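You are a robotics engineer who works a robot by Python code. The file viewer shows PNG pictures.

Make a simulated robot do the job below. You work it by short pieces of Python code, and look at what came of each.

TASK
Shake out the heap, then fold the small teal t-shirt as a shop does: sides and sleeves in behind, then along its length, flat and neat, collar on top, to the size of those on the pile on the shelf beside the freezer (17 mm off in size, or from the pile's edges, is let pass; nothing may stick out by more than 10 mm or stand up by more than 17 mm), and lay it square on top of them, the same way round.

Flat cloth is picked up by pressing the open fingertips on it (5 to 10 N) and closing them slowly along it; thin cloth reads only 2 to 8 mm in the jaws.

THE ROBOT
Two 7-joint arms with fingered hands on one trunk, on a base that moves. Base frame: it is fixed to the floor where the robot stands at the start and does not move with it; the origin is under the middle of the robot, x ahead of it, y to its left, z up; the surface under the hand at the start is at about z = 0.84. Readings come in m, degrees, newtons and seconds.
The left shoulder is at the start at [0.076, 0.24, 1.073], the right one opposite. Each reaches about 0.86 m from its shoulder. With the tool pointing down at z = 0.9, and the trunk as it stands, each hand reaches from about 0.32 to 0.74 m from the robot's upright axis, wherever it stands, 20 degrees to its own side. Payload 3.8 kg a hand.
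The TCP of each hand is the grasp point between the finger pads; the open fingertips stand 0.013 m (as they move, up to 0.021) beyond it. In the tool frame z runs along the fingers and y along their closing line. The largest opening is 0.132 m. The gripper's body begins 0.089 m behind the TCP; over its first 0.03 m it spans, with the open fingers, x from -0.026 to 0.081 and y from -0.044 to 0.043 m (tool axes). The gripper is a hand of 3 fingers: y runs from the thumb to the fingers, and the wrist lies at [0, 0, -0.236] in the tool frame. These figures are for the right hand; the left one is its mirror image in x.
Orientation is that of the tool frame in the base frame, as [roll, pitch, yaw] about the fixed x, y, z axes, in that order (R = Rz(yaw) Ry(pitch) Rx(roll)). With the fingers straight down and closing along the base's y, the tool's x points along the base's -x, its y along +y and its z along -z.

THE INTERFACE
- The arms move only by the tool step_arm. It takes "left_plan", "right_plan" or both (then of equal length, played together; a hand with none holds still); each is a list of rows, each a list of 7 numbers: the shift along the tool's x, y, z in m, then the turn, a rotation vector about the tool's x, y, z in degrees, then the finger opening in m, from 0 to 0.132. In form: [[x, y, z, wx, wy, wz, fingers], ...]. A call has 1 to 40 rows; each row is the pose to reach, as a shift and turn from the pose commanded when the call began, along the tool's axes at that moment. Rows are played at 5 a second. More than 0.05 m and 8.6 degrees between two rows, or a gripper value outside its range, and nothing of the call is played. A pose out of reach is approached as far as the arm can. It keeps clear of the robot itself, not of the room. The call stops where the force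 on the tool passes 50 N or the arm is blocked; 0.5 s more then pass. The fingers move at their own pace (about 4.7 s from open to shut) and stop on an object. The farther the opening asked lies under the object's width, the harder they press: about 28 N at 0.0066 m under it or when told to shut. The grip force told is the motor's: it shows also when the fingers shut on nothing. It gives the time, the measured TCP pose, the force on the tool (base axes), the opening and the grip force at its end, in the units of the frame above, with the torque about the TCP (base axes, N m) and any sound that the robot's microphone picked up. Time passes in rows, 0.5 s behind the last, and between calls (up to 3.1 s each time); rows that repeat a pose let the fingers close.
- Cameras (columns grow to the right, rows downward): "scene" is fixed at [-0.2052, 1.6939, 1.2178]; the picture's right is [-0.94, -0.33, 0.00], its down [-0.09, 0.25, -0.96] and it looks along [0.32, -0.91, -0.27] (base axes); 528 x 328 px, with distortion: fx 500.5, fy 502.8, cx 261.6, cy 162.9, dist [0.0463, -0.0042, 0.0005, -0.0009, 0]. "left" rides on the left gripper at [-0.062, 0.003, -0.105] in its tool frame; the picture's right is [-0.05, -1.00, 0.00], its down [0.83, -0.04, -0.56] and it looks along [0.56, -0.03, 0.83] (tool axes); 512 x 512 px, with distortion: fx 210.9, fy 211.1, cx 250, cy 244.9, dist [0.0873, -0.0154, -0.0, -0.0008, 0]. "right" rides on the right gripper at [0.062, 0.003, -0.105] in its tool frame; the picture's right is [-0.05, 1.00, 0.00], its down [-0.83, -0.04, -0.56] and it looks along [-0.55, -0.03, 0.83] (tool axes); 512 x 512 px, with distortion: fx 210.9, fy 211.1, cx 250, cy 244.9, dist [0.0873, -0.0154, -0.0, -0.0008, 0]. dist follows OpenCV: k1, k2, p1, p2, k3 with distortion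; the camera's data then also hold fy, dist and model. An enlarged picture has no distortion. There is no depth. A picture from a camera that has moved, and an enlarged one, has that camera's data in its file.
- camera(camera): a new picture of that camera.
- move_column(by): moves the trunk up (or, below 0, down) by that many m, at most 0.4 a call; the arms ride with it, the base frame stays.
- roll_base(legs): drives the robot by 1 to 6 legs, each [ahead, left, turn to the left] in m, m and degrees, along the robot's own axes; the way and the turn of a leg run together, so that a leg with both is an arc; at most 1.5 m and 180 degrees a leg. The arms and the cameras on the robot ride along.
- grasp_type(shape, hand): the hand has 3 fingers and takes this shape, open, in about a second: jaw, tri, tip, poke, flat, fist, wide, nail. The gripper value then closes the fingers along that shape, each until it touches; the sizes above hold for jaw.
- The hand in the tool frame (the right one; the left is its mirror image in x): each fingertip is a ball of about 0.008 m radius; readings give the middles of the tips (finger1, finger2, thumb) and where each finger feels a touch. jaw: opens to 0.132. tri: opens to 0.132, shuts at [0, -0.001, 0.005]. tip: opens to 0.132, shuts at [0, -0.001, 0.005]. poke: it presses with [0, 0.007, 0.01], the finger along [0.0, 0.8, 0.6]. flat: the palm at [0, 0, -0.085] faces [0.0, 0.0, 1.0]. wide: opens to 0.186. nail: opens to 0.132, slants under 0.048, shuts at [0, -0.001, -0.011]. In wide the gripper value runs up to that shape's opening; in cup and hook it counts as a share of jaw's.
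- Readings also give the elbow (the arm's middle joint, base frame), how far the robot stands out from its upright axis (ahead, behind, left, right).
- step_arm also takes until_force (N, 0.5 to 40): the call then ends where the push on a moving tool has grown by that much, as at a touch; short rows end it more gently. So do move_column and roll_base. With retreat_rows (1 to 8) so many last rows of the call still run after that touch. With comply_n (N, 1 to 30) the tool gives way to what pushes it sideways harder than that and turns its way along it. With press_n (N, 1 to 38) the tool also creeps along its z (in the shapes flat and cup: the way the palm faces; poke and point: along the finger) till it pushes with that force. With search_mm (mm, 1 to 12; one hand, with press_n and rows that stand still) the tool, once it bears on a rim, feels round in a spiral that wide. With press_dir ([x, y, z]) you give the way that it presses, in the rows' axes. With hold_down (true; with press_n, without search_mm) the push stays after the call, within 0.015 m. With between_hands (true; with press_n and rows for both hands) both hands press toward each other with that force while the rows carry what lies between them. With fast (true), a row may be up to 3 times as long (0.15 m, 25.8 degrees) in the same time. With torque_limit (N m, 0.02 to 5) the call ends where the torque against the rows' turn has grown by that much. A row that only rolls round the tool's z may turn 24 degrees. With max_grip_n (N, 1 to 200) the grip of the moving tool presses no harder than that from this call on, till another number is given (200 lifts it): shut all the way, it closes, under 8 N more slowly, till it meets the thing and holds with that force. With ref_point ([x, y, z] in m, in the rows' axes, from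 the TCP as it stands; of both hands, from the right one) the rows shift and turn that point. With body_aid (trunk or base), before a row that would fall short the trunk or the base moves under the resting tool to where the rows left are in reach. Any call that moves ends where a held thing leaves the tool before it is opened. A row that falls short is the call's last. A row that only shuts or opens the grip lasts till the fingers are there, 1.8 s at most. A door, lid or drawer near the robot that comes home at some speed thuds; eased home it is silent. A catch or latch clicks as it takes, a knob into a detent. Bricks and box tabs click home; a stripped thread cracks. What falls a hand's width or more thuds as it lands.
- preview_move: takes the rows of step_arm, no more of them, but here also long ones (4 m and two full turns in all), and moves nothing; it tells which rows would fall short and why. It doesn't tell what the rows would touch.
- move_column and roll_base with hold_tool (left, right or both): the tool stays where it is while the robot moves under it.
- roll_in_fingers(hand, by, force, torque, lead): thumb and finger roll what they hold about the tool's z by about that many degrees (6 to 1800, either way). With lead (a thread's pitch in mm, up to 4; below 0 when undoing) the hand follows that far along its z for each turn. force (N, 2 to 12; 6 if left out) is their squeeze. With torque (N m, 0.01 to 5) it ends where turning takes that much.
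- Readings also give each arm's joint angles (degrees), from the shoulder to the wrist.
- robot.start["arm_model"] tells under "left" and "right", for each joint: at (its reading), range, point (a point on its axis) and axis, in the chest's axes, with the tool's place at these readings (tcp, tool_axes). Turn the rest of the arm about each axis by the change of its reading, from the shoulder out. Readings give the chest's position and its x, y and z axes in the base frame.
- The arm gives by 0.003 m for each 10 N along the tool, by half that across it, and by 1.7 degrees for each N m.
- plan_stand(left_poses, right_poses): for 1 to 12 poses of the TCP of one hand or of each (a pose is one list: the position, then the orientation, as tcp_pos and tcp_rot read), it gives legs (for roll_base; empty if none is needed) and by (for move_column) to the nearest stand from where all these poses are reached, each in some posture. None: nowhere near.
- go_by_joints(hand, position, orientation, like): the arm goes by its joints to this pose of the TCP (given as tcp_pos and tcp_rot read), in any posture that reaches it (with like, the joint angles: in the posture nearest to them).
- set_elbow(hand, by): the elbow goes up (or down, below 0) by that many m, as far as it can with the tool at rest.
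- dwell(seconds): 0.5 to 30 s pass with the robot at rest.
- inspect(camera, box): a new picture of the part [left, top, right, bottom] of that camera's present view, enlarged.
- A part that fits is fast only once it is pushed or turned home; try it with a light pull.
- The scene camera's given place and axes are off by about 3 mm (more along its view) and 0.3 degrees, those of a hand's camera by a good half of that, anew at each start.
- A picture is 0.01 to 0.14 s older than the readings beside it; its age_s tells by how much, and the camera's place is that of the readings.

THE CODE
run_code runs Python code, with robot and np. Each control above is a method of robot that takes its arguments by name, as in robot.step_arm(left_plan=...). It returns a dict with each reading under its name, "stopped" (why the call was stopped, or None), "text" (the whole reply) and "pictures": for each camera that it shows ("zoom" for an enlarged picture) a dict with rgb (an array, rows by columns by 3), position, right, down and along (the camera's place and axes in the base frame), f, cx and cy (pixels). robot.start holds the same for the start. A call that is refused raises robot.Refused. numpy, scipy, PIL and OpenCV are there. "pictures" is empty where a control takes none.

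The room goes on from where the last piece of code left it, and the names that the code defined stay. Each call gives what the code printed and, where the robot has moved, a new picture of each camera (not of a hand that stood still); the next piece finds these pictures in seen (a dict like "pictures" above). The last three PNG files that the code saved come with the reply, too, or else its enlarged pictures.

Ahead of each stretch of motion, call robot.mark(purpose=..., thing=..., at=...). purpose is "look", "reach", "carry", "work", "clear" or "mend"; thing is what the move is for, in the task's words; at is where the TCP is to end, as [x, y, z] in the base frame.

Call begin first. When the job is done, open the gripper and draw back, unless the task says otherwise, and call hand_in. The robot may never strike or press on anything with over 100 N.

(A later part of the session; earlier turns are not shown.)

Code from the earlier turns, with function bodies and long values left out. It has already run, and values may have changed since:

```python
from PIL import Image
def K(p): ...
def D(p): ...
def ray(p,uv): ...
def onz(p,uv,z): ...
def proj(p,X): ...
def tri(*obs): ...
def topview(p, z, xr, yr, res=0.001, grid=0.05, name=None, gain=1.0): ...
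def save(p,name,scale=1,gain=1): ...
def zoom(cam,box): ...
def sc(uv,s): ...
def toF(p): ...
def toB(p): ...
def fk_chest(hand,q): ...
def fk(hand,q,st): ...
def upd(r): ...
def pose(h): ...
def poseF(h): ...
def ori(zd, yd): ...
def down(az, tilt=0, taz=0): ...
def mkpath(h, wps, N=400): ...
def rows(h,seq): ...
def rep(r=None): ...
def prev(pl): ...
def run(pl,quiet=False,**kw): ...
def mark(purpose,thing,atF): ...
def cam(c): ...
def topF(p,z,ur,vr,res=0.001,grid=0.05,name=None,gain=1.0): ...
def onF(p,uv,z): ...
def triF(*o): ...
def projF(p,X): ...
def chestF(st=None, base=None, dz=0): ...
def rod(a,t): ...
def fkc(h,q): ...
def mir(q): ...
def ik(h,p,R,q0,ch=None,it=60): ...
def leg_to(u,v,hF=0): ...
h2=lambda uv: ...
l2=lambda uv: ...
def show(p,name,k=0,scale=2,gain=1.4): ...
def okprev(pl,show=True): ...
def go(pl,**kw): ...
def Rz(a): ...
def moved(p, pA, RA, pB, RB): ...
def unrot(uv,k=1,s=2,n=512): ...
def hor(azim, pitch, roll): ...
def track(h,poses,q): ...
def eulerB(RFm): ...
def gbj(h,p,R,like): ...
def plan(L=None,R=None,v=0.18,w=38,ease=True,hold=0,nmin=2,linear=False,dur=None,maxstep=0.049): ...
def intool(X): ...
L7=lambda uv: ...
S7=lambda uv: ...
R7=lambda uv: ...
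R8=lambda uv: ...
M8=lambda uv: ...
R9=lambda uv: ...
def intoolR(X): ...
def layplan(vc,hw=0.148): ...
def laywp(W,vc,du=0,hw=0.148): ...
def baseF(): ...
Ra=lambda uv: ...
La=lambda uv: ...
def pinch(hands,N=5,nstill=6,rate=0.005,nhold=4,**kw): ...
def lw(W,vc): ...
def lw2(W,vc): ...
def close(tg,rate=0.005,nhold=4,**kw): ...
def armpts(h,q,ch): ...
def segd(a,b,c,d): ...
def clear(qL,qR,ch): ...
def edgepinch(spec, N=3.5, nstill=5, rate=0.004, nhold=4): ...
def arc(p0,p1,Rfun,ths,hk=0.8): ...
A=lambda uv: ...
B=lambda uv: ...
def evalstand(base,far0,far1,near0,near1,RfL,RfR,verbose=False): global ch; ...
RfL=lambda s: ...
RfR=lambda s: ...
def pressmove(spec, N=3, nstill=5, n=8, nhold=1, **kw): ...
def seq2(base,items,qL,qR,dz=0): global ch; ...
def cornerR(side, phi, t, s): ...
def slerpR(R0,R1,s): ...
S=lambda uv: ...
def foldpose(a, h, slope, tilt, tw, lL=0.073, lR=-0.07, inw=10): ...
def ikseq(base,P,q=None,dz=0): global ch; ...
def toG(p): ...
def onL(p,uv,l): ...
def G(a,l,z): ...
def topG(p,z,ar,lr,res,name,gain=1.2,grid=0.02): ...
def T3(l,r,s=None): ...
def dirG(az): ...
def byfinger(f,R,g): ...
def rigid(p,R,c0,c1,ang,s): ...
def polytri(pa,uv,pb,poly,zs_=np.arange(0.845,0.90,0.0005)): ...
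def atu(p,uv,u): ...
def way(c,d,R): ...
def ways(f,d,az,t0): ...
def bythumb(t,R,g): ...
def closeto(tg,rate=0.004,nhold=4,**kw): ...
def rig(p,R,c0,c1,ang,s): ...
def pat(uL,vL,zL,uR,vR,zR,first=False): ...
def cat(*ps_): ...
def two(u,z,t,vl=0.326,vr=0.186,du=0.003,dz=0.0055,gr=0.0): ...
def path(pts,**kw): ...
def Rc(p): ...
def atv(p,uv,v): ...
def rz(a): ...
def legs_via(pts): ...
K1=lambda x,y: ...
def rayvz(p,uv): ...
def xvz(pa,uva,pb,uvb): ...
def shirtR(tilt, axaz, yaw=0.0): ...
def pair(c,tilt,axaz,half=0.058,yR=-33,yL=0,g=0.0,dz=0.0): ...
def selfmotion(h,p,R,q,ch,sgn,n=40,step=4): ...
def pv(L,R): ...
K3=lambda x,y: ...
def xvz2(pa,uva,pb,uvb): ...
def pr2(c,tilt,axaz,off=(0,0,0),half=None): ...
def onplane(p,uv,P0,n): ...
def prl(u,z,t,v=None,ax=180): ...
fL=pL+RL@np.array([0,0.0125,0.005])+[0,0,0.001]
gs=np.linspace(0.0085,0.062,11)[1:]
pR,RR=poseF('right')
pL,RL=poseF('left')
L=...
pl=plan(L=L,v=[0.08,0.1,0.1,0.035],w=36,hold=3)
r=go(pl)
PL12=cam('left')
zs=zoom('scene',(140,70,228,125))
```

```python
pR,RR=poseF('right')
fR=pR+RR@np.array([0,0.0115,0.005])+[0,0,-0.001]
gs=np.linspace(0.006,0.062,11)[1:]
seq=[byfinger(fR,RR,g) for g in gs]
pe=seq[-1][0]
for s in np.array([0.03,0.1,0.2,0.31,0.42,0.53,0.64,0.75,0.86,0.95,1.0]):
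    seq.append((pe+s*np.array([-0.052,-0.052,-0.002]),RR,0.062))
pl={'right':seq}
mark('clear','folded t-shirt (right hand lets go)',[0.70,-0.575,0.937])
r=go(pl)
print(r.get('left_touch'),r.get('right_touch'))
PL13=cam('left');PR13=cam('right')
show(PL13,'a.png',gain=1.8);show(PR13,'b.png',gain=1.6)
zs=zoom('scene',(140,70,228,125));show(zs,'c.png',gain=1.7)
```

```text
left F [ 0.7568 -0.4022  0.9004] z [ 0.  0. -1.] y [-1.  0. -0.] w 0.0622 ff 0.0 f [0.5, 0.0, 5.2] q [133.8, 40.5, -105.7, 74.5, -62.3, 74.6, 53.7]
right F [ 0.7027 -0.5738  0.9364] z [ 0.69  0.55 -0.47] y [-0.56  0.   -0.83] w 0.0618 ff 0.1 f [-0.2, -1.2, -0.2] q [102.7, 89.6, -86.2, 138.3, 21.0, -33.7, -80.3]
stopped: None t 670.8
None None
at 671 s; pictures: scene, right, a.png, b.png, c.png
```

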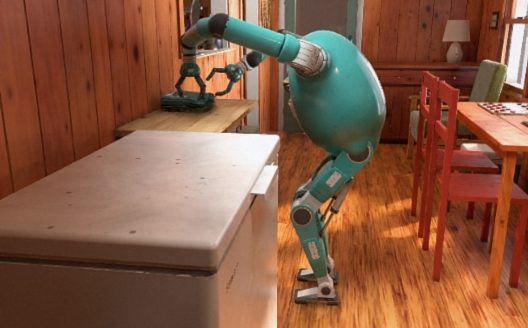

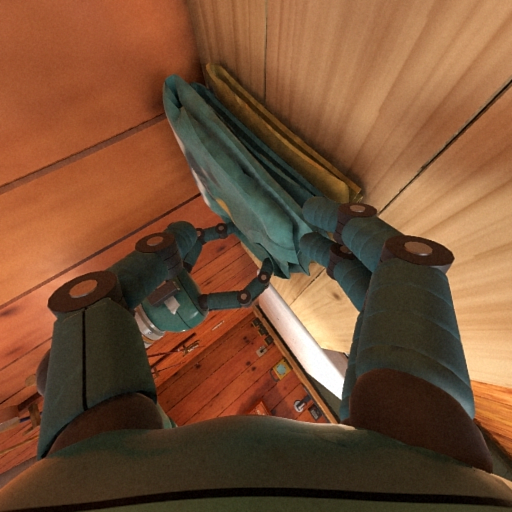

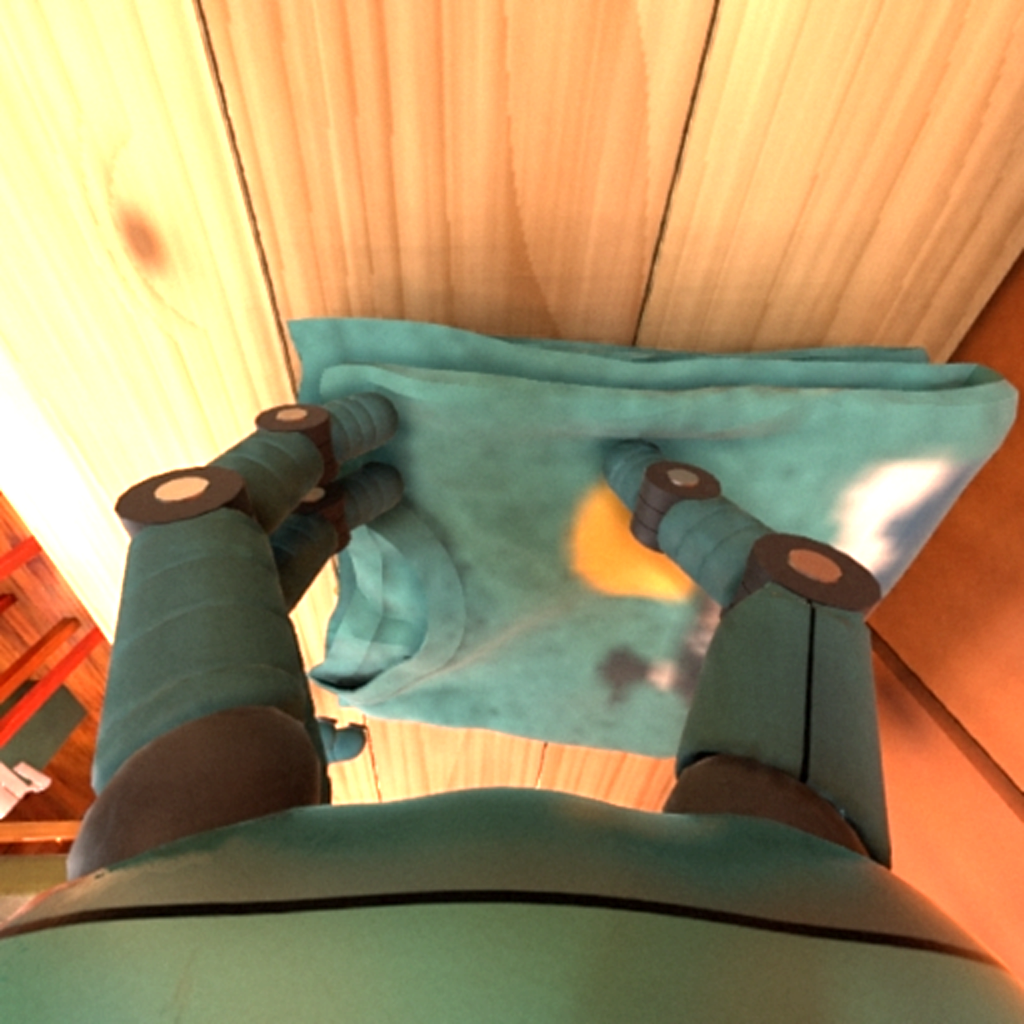

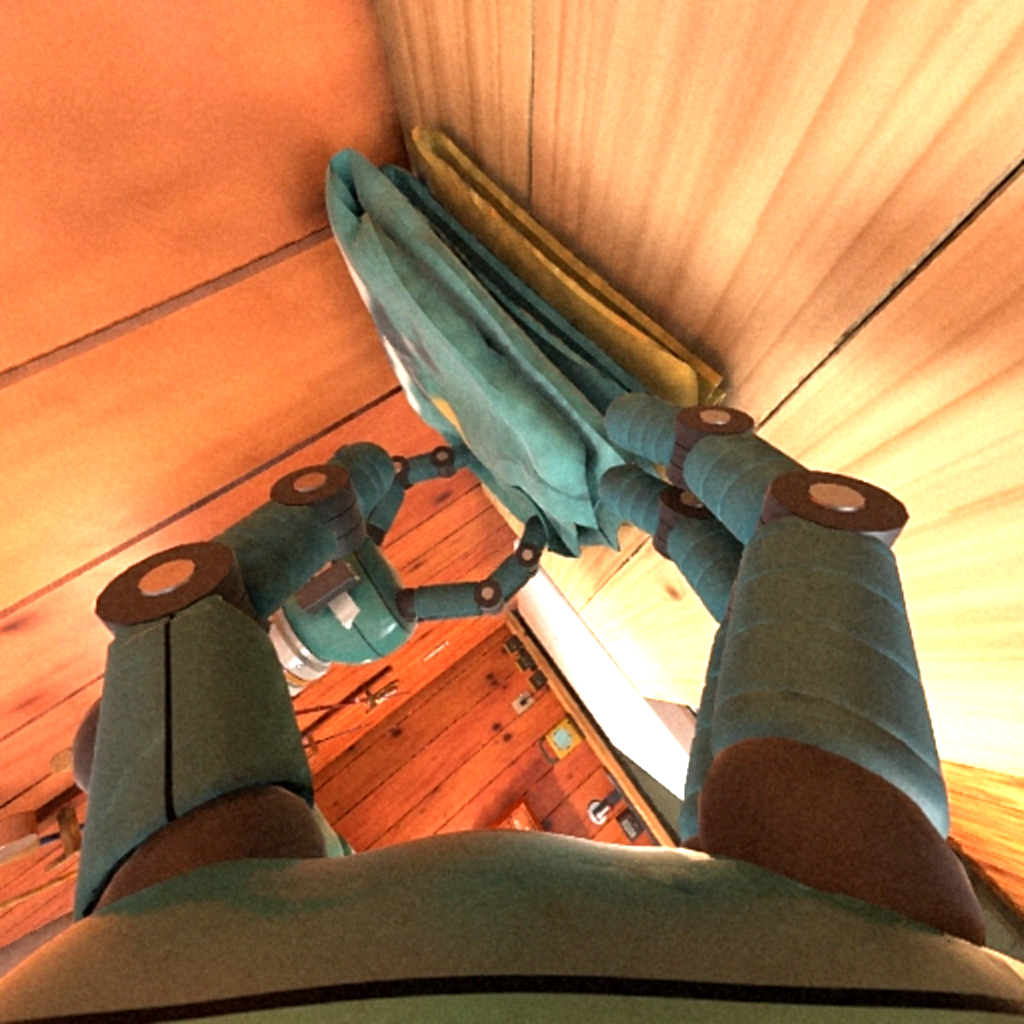

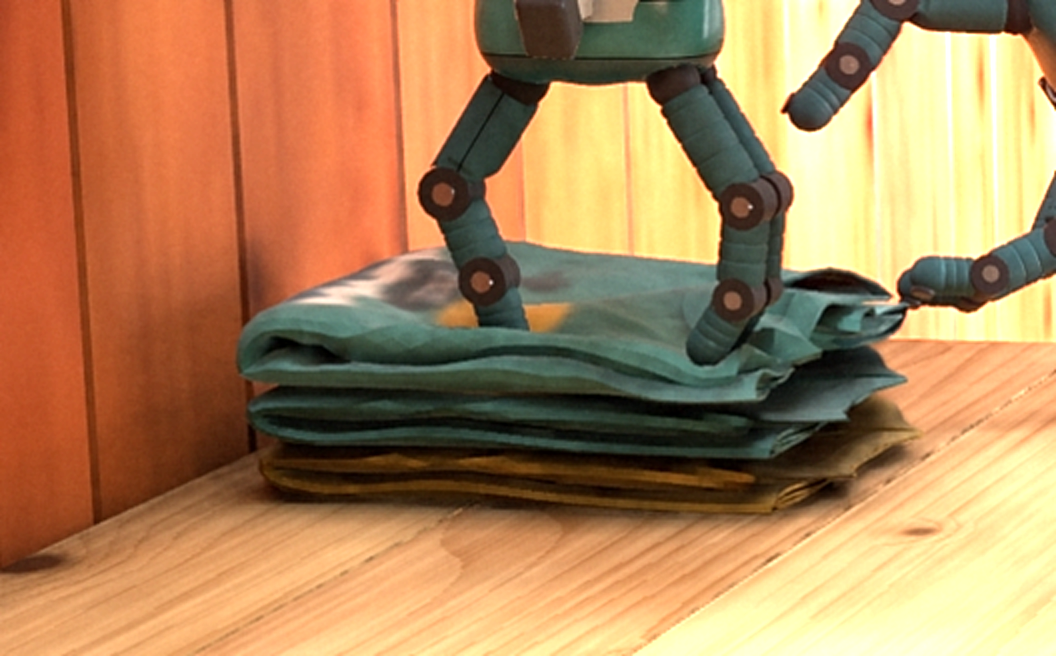

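```python
pL,RL=poseF('left');pR,RR=poseF('right')
R=[(pR+[-0.004,-0.004,0.03],shirtR(-50,180,-29),0.062),(np.array([0.73,-0.555,0.99]),shirtR(-22,180,-13),0.062),(np.array([0.76,-0.528,0.975]),down(180),0.062)]
L=[(pL+[0,0,0.012],RL,0.062),(np.array([0.775,-0.402,0.945]),down(180,4,0),0.062),(np.array([0.80,-0.402,0.965]),down(180,8,0),0.062)]
pl=plan(L=L,R=R,v=[0.06,0.1,0.1],w=34)
mark('reach','folded t-shirt (to pat it flat)',[0.76,-0.528,0.905])
r=go(pl)
PL14=cam('left');PR14=cam('right')
a=topF(PL14,0.897,(0.64,0.94),(-0.60,-0.33),res=0.0005,grid=0.02,gain=1.8)
b=topF(PR14,0.902,(0.64,0.94),(-0.60,-0.33),res=0.0005,grid=0.02,gain=1.7)
Image.fromarray(np.hstack([a,b])).save('a.png')
Image.fromarray(np.clip(np.hstack([PL14['rgb'],PR14['rgb']])*1.7,0,255).astype(np.uint8)).resize((1536,768),Image.BICUBIC).save('b.png')
zs=zoom('scene',(150,76,225,123));ZS14=zs;show(zs,'c.png',gain=1.8)
```

```text
left F [ 0.8005 -0.4017  0.9635] z [ 0.13  0.   -0.99] y [-0.99  0.   -0.13] w 0.0614 ff 0.1 f [0.1, -0.2, 0.6] q [138.1, 39.7, -104.2, 67.2, -64.5, 77.3, 50.3]
right F [ 0.7603 -0.5285  0.9747] z [ 0. -0. -1.] y [-1. -0.  0.] w 0.0618 ff 0.1 f [0.0, -0.4, -0.1] q [132.8, 46.4, -91.9, 73.1, 112.4, -88.7, -126.5]
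stopped: None t 674.0
at 674 s; pictures: scene, right, left, a.png, b.png, c.png
```

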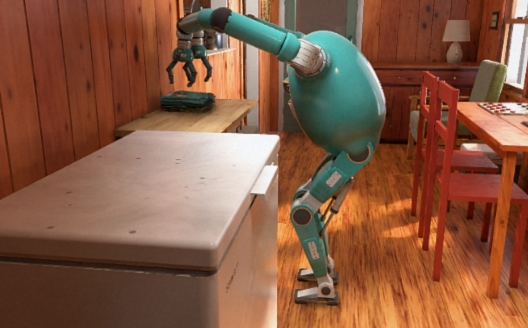

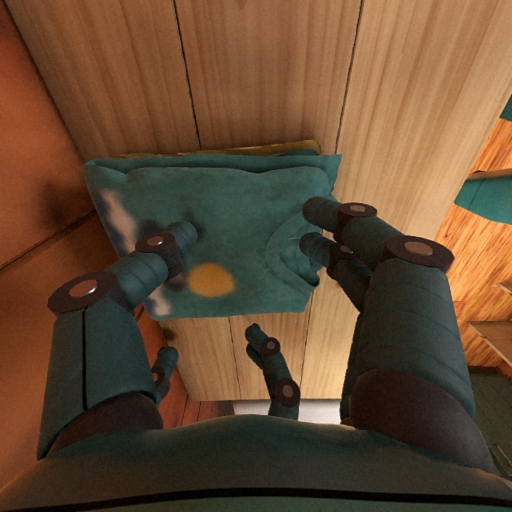

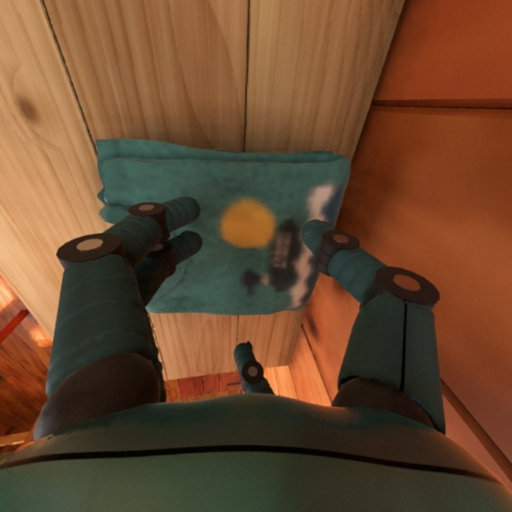

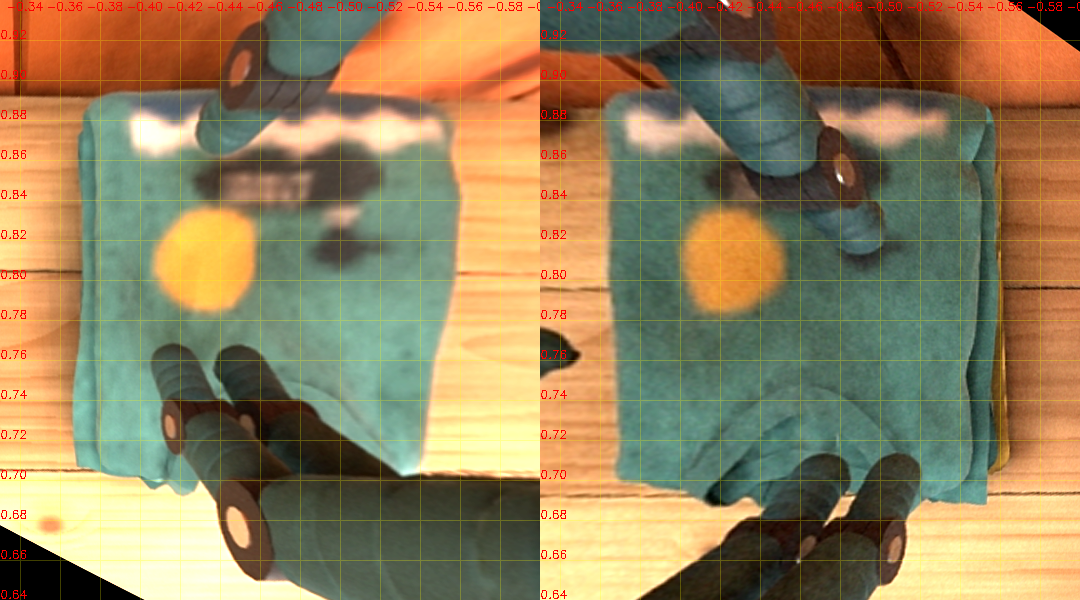

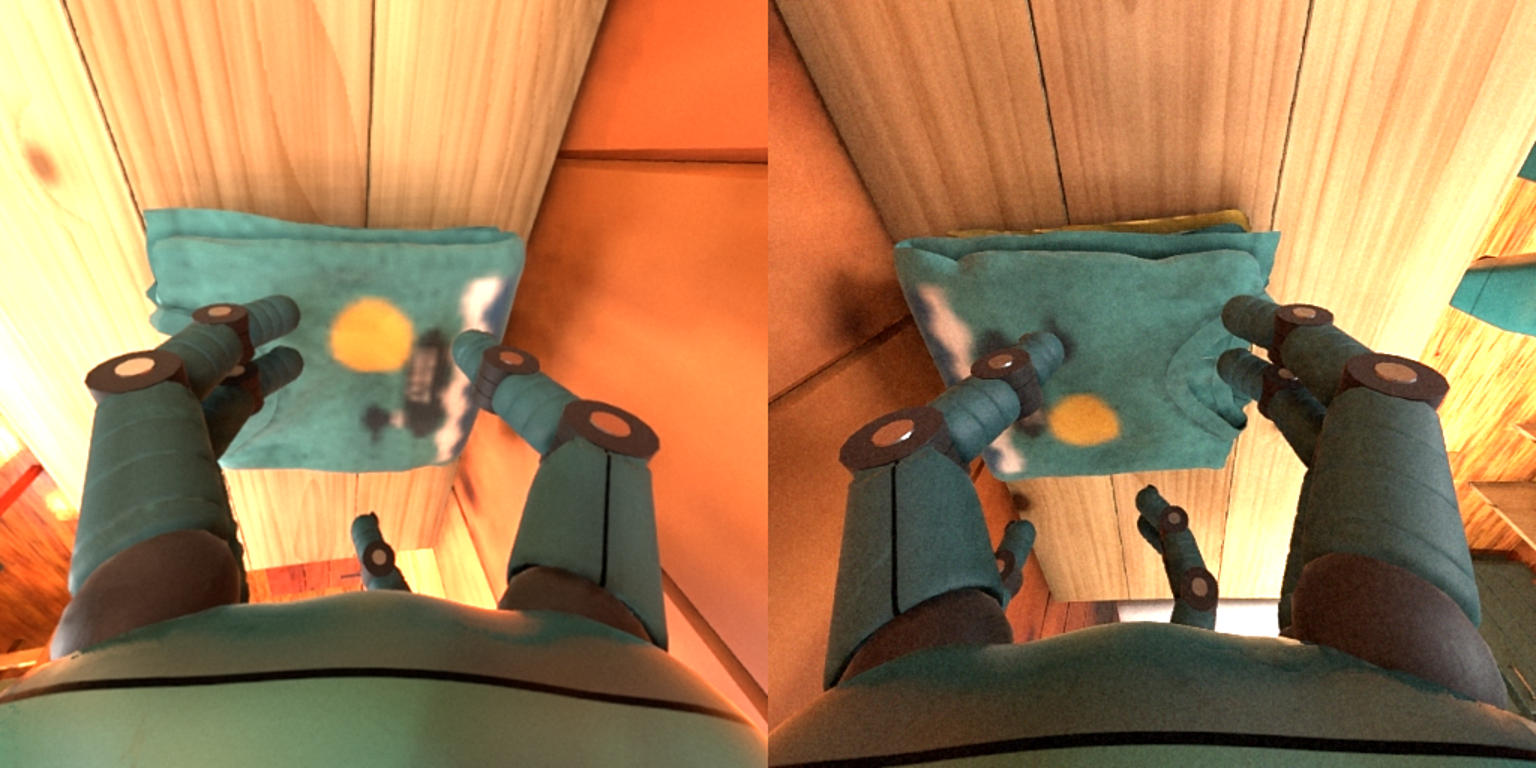

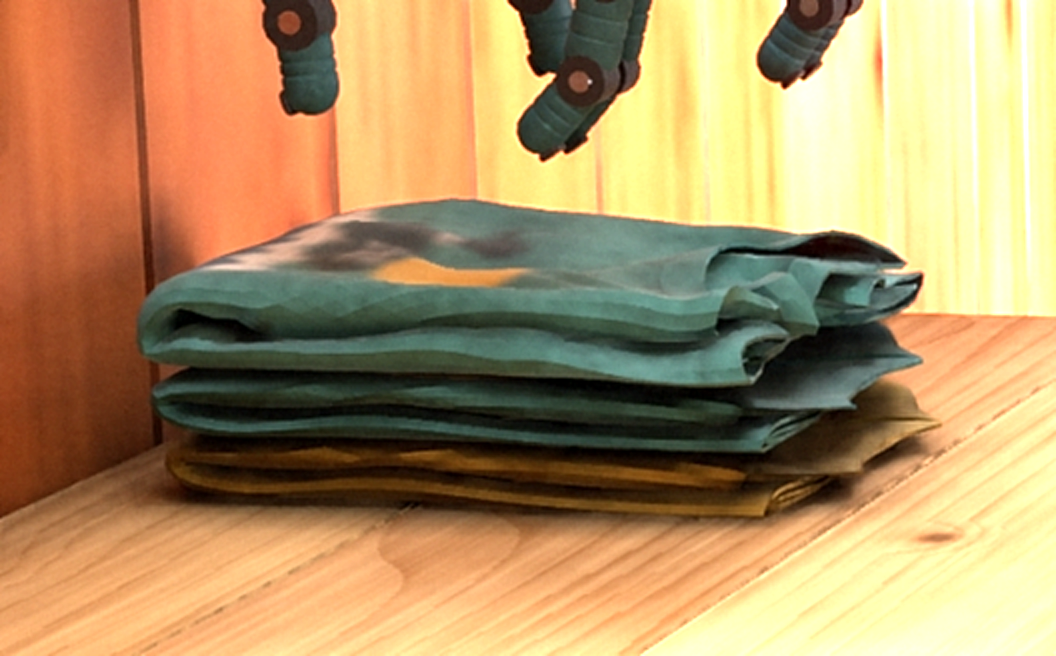

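```python
for u in (0.84,0.858):
    print(u,pv([(np.array([u,-0.402,0.93]),down(180),0.03),(np.array([u,-0.402,0.898]),down(180),0.03),(np.array([u,-0.462,0.898]),down(180),0.03)],[(np.array([u,-0.528,0.935]),down(180),0.03),(np.array([u,-0.528,0.903]),down(180),0.03),(np.array([u,-0.58,0.95]),down(180),0.03)]))
z1=zoom('left',(80,120,370,410));show(z1,'a.png',gain=1.9)
z2=zoom('right',(70,110,360,400));show(z2,'b.png',gain=1.9)
ZL14,ZR14=z1,z2
```

```text
0.84 ['left hand would fall short: row 3 (row 3: the arm is stretched; short by 0.009 m and 0.0 degrees; the last pose is in reach with the trunk moved by -0.05 m; with body_aid the robot looks for a place from which the rows are in reach)']
0.858 ['left hand would fall short: row 1, 3 (row 1: the arm is stretched; short by 0.004 m and 0.0 degrees; no clear posture reaches the last pose from here; it does with the base 0.071 m ahead and -0.071 to the left; it does with the tool turned by [5.0, -29.0, 0.0] degrees about the base axes; with body_aid the robot looks for a place from which the rows are in reach)']
at 674 s; pictures: scene, a.png, b.png
```

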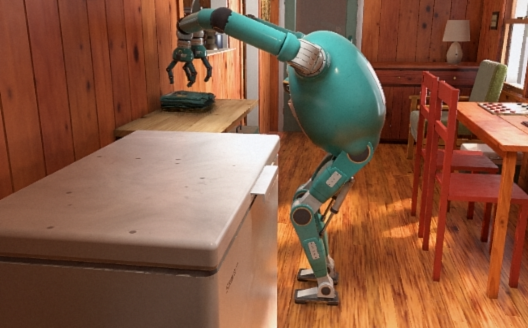

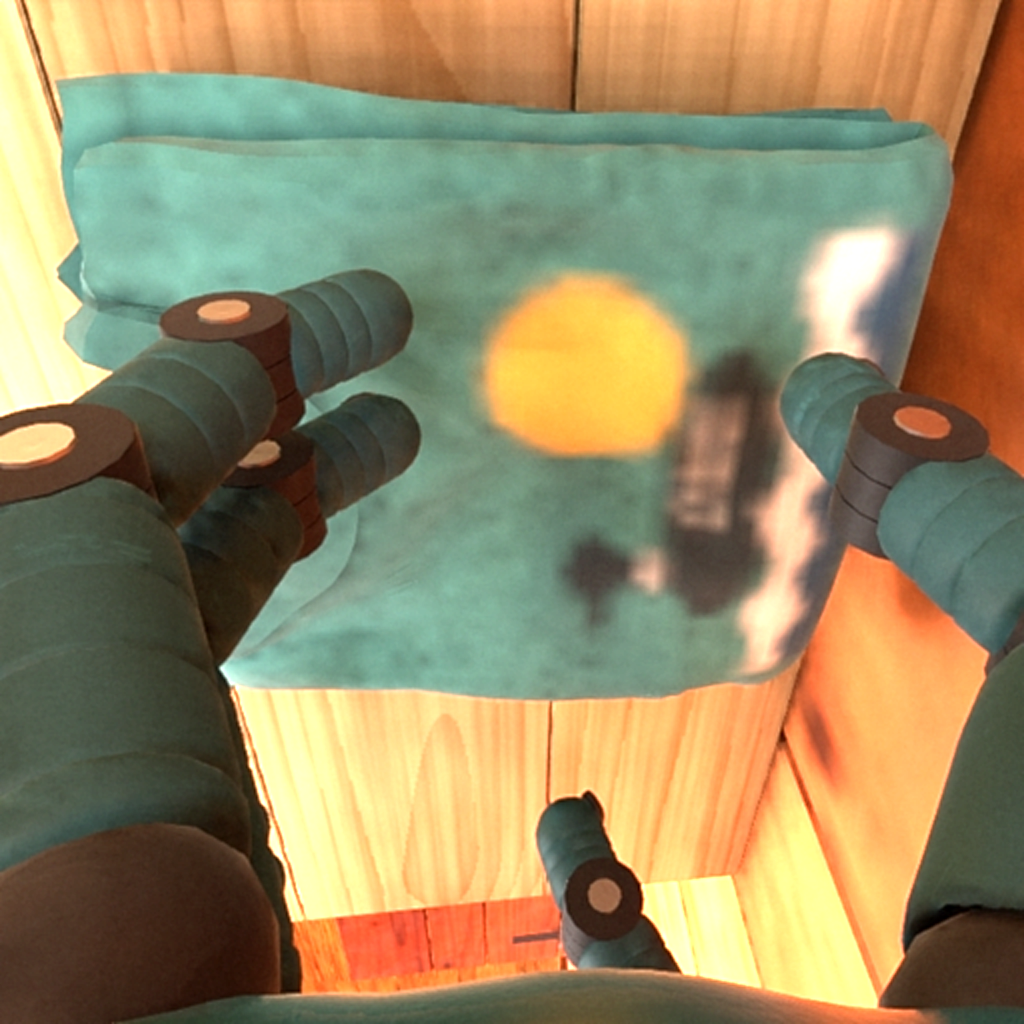

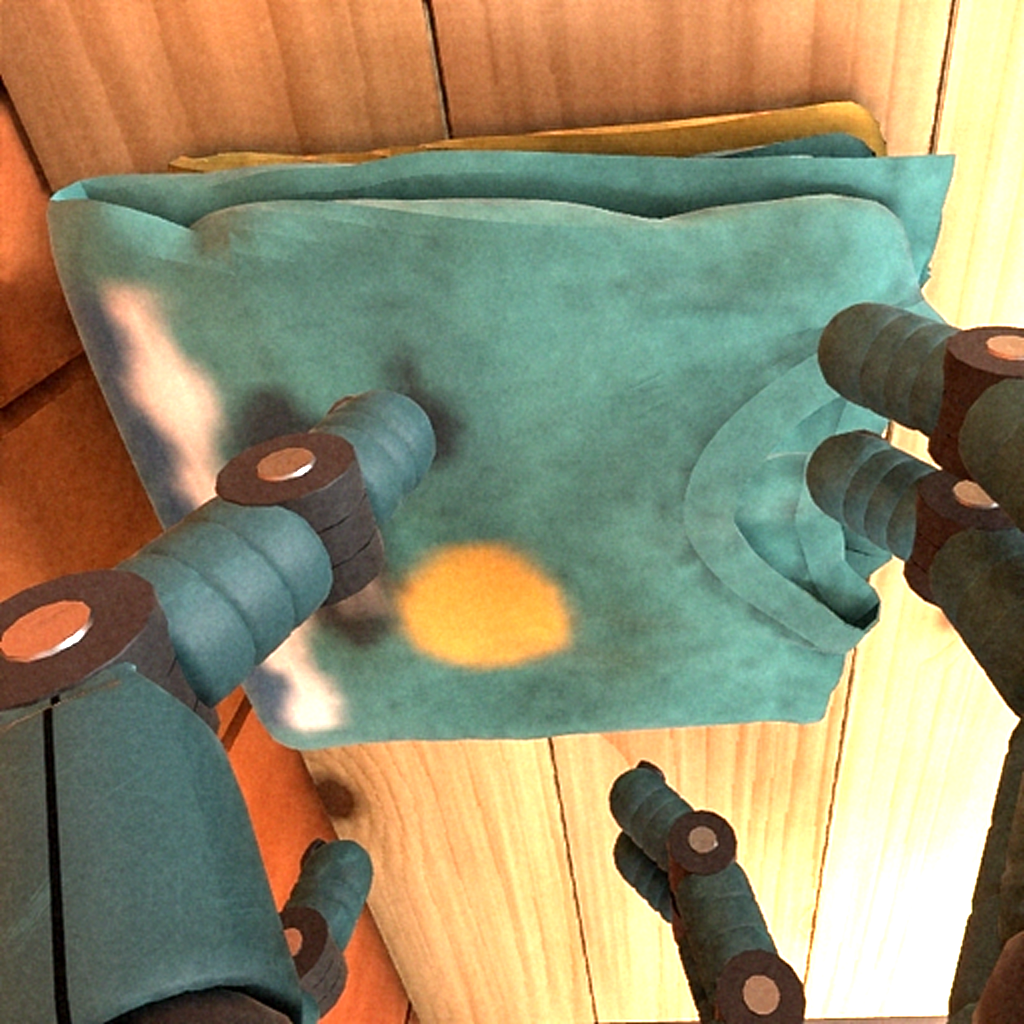

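```python
for nm,a,b in [('sun',(586,365),(485,605)),('white L end',(855,230),(312,728)),('white R end',(752,672),(128,287)),('collar bottom',(358,520),(684,500)),('dark blob',(595,570),(432,425))]:
    print(nm,triF((ZL14,S(a)),(ZR14,S(b))))
print('sun scene',triF((ZL14,S((586,365))),(ZS14,S((448,272)))))
# silhouettes of far edges crossed with near-side edge positions
for uv in [(560,697),(400,690),(260,686),(700,688)]: print('right top silhouette by L',atv(ZL14,uv,-0.54))
for uv in [(300,748),(450,738),(600,730),(790,720)]: print('left top silhouette by R',atv(ZR14,uv,-0.388))
for uv in [(460,199),(650,218),(835,232),(330,220)]: print('scene sil',atv(ZS14,uv,-0.535),atv(ZS14,uv,-0.47))
for uv in [(180,275),(330,275),(600,287),(740,287)]: print('scene near top',atv(ZS14,uv,-0.39))
print('underside',atv(ZS14,(400,371),-0.375))
```

```text
sun (array([ 0.809 , -0.4276,  0.9018]), [0.0003, 0.0003])
white L end (array([ 0.866 , -0.3902,  0.9151]), [0.0025, 0.0025])
white R end (array([ 0.8689, -0.5356,  0.911 ]), [0.0023, 0.0023])
collar bottom (array([ 0.7494, -0.4685,  0.907 ]), [0.0022, 0.0022])
dark blob (array([ 0.8136, -0.4928,  0.9038]), [0.001, 0.001])
sun scene (array([ 0.8057, -0.4234,  0.9112]), [0.0023, 0.0023])
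right top silhouette by L [ 0.8051 -0.54    0.9102]
right top silhouette by L [ 0.7556 -0.54    0.903 ]
right top silhouette by L [ 0.7128 -0.54    0.8976]
right top silhouette by L [ 0.8501 -0.54    0.9108]
left top silhouette by R [ 0.8707 -0.388   0.9219]
left top silhouette by R [ 0.8231 -0.388   0.9199]
left top silhouette by R [ 0.7752 -0.388   0.9186]
left top silhouette by R [ 0.7148 -0.388   0.917 ]
scene sil [ 0.835  -0.535   0.9196] [ 0.8137 -0.47    0.9283]
scene sil [ 0.7702 -0.535   0.9147] [ 0.7507 -0.47    0.9235]
scene sil [ 0.7075 -0.535   0.9114] [ 0.6899 -0.47    0.9203]
scene sil [ 0.8802 -0.535   0.9117] [ 0.8575 -0.47    0.9206]
scene near top [ 0.8794 -0.39    0.9133]
scene near top [ 0.8305 -0.39    0.9144]
scene near top [ 0.7436 -0.39    0.9126]
scene near top [ 0.6989 -0.39    0.9137]
underside [ 0.8042 -0.375   0.8873]
at 674 s; pictures: none, as the robot has not moved
```

```python
mark('work','folded t-shirt (pat the fold flat)',[0.858,-0.464,0.90])
r=upd(robot.roll_base(legs=[[0.03,0,0]]));print(baseF(),r['stopped'])
L=[(np.array([0.856,-0.403,0.935]),down(180),0.028),(np.array([0.858,-0.403,0.8965]),down(180),0.028)]
R=[(np.array([0.856,-0.526,0.942]),down(180),0.028),(np.array([0.858,-0.526,0.9025]),down(180),0.028)]
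pl=plan(L=L,R=R,v=[0.08,0.035],hold=5)
r=go(pl)
print(r.get('left_mean force'),r.get('right_mean force'))
PL15=cam('left');PR15=cam('right')
Image.fromarray(np.clip(np.hstack([PL15['rgb'],PR15['rgb']])*1.7,0,255).astype(np.uint8)).resize((1536,768),Image.BICUBIC).save('b.png')
zs=zoom('scene',(150,76,225,123));show(zs,'c.png',gain=1.8)
```

```text
[ 0.2087 -0.4579  0.5   ] None
left F [ 0.8581 -0.4033  0.9006] z [-0. -0. -1.] y [-1.  0.  0.] w 0.027 ff 0.0 f [0.4, -0.2, 8.2] q [128.2, 28.5, -102.8, 43.4, -61.4, 82.9, 37.3]
right F [ 0.8579 -0.5258  0.9067] z [ 0.01  0.   -1.  ] y [-1.   -0.   -0.01] w 0.0274 ff 0.0 f [0.1, -1.7, 7.6] q [124.9, 34.6, -93.2, 49.6, 109.2, -85.9, -139.6]
stopped: None t 679.7
[0.15, -0.24, 7.74] [0.02, -1.85, 7.68]
at 680 s; pictures: scene, right, left, b.png, c.png
```

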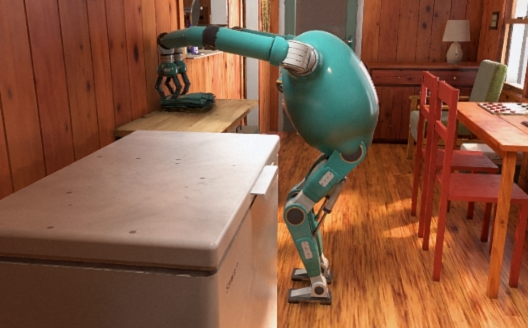

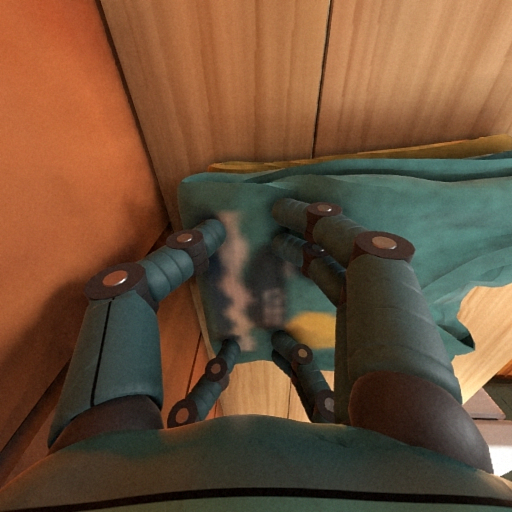

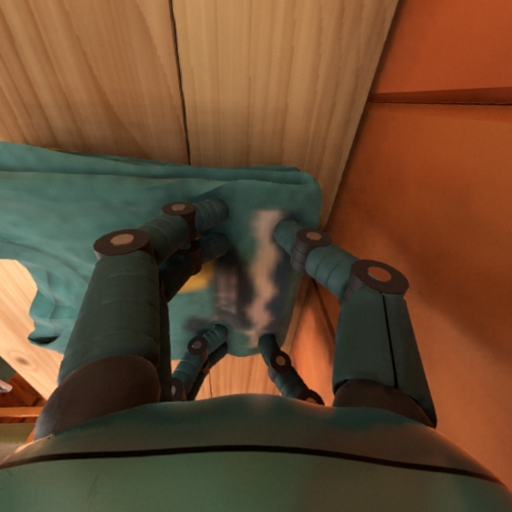

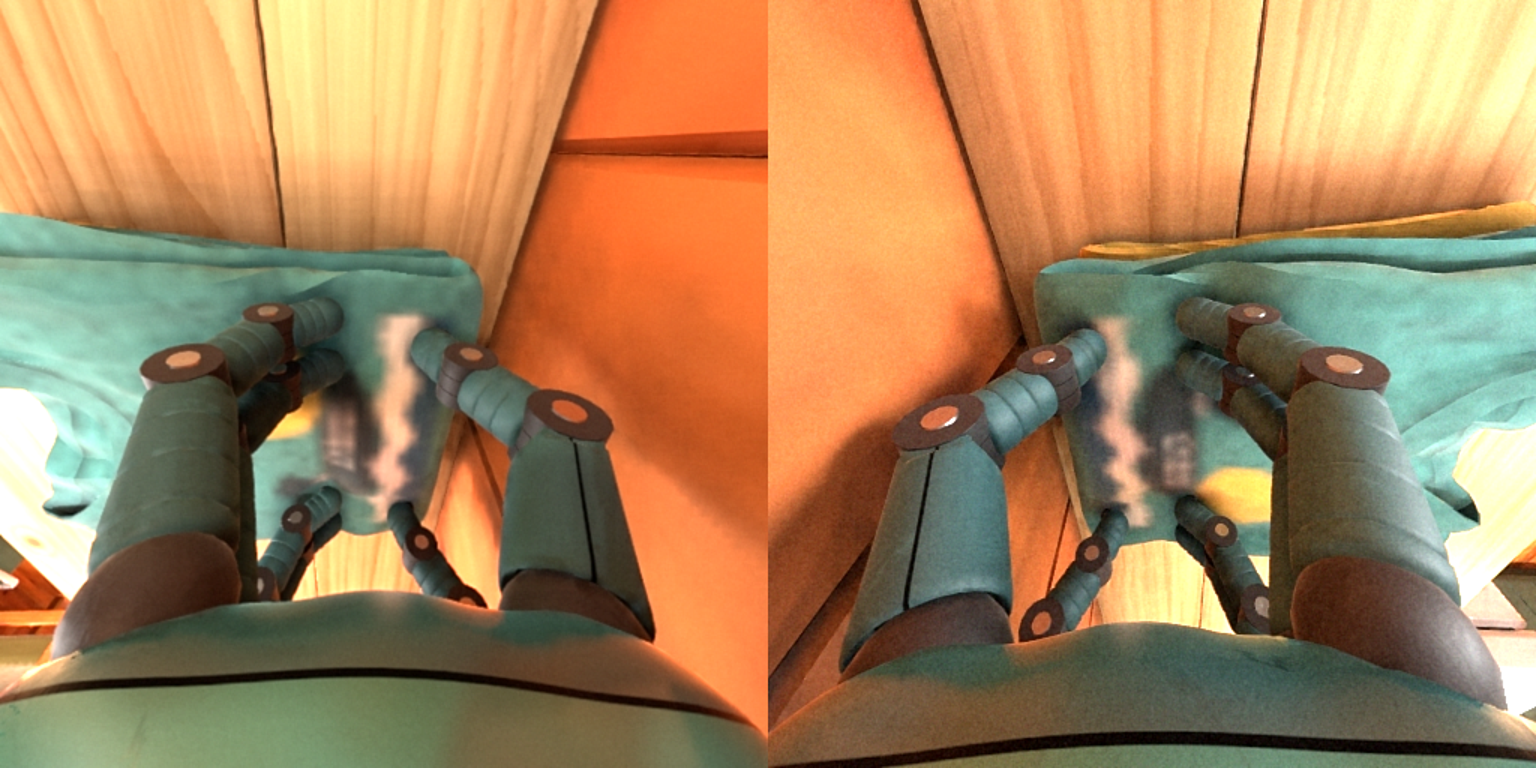

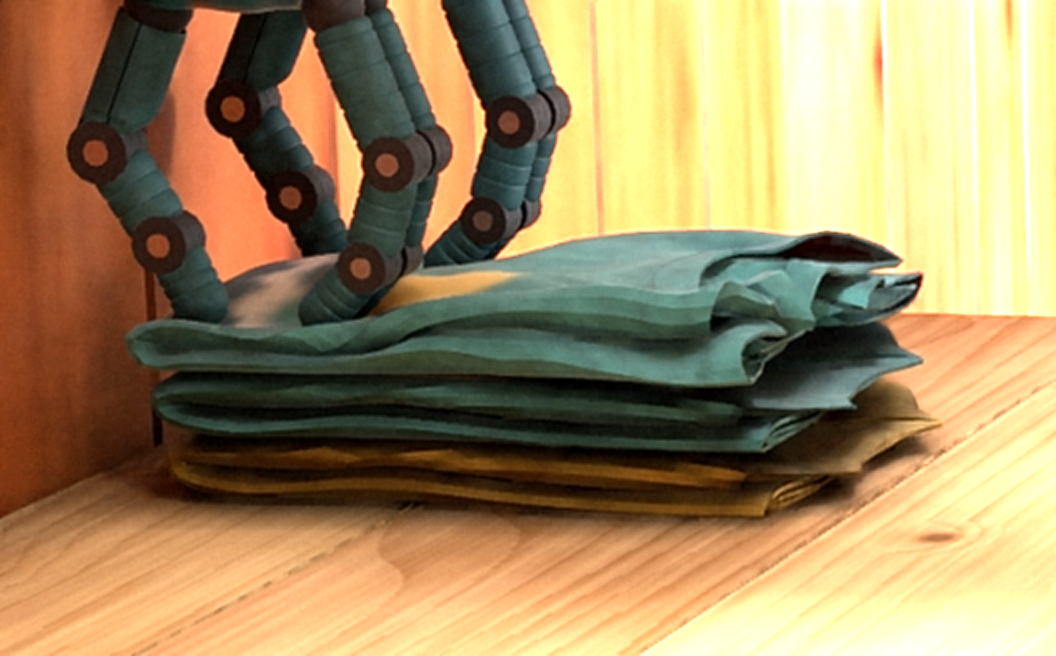

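```python
L=[(np.array([0.858,-0.403,0.93]),down(180),0.028),(np.array([0.82,-0.365,0.955]),down(180),0.04),(np.array([0.785,-0.335,0.96]),down(180),0.055),(np.array([0.775,-0.33,0.96]),down(180),0.06)]
R=[(np.array([0.858,-0.526,0.935]),down(180),0.028),(np.array([0.859,-0.495,0.948]),down(180),0.028),(np.array([0.860,-0.465,0.935]),down(180),0.028),(np.array([0.860,-0.464,0.903]),down(180),0.028)]
pl=plan(L=L,R=R,v=[0.06,0.1,0.09,0.04],hold=5)
r=go(pl)
print(r.get('left_mean force'),r.get('right_mean force'))
PL16=cam('left');PR16=cam('right')
Image.fromarray(np.clip(np.hstack([PL16['rgb'],PR16['rgb']])*1.7,0,255).astype(np.uint8)).resize((1536,768),Image.BICUBIC).save('b.png')
zs=zoom('scene',(150,76,225,123));show(zs,'c.png',gain=1.8)
```

```text
left F [ 0.7753 -0.3303  0.9557] z [-0.    0.01 -1.  ] y [-1. -0.  0.] w 0.0588 ff 0.1 f [0.4, -0.4, 0.8] q [137.8, 53.1, -104.4, 81.9, -62.1, 80.1, 50.2]
right F [ 0.8601 -0.4639  0.9052] z [-0.01  0.   -1.  ] y [-1.   -0.    0.01] w 0.027 ff 0.0 f [0.1, -0.9, 12.5] q [125.6, 21.2, -92.6, 32.5, 110.3, -89.0, -142.6]
stopped: None t 684.7
[0.41, -0.52, 0.8] [-0.61, -1.11, 11.92]
at 685 s; pictures: scene, right, left, b.png, c.png
```

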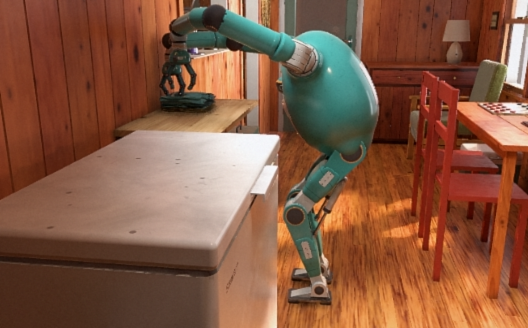

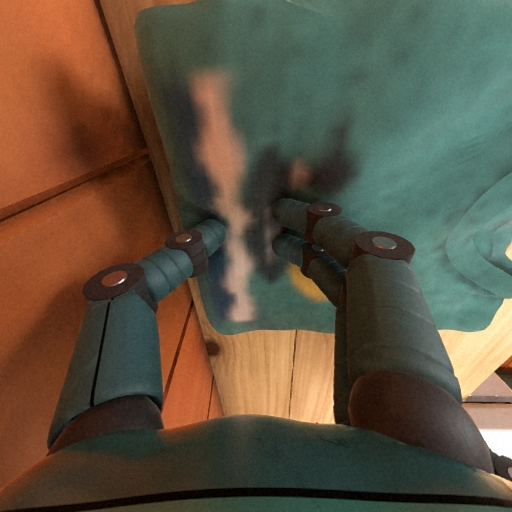

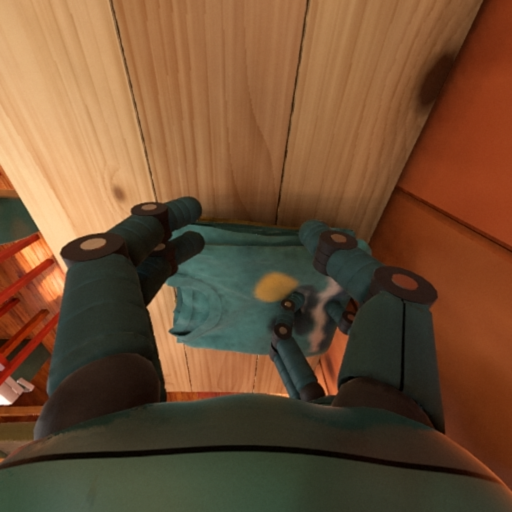

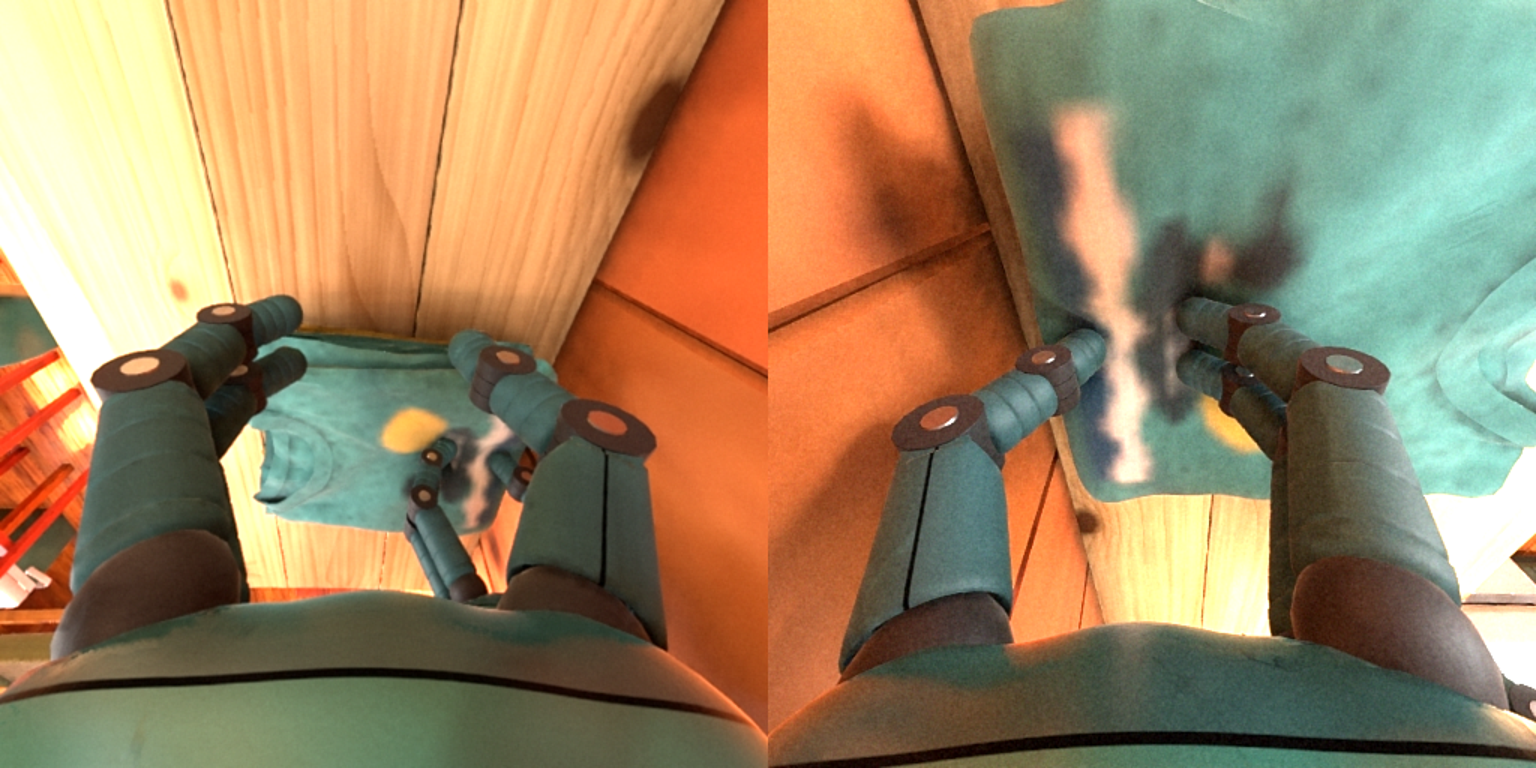

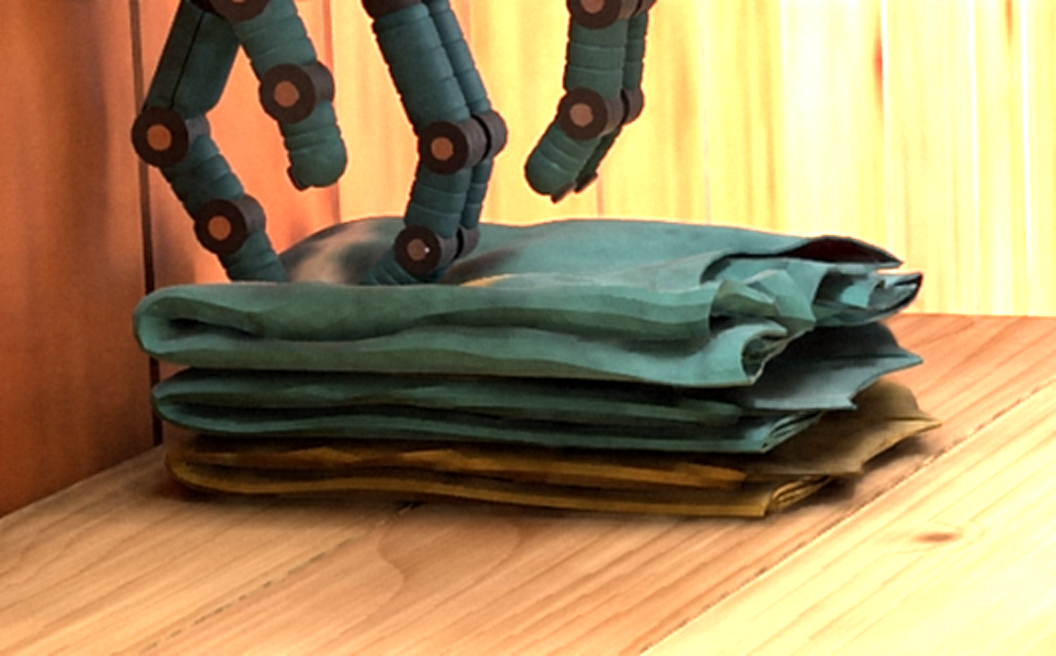

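```python
mark('work','folded t-shirt (pat the shoulders flat)',[0.755,-0.464,0.90])
pR,RR=poseF('right')
R=[(np.array([0.860,-0.464,0.935]),down(180),0.028),(np.array([0.81,-0.50,0.955]),down(180),0.05),(np.array([0.757,-0.521,0.94]),down(180),0.066),(np.array([0.755,-0.522,0.9015]),down(180),0.066)]
L=[(np.array([0.774,-0.335,0.957]),down(180),0.06),(np.array([0.762,-0.37,0.955]),down(180),0.06),(np.array([0.749,-0.404,0.935]),down(180),0.052),(np.array([0.748,-0.405,0.8975]),down(180),0.052)]
pl=plan(L=L,R=R,v=[0.06,0.1,0.1,0.04],hold=5)
r=go(pl)
print(r.get('left_mean force'),r.get('right_mean force'))
PL17=cam('left');PR17=cam('right')
Image.fromarray(np.clip(np.hstack([PL17['rgb'],PR17['rgb']])*1.7,0,255).astype(np.uint8)).resize((1536,768),Image.BICUBIC).save('b.png')
zs=zoom('scene',(150,76,225,123));show(zs,'c.png',gain=1.8)
```

```text
left F [ 0.7483 -0.4054  0.9002] z [ 0.   -0.01 -1.  ] y [-1.  0. -0.] w 0.0518 ff 0.2 f [0.5, 0.0, 5.7] q [134.7, 44.5, -104.0, 85.6, -64.7, 72.7, 61.2]
right F [ 0.7558 -0.5213  0.9046] z [ 0.01  0.   -1.  ] y [-1.    0.   -0.01] w 0.0655 ff 0.0 f [0.2, -2.4, 18.7] q [127.7, 48.9, -93.5, 86.9, 107.6, -79.6, -117.2]
stopped: None t 689.4
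[0.34, 0.21, 5.82] [-0.03, -2.69, 18.98]
at 689 s; pictures: scene, right, left, b.png, c.png
```

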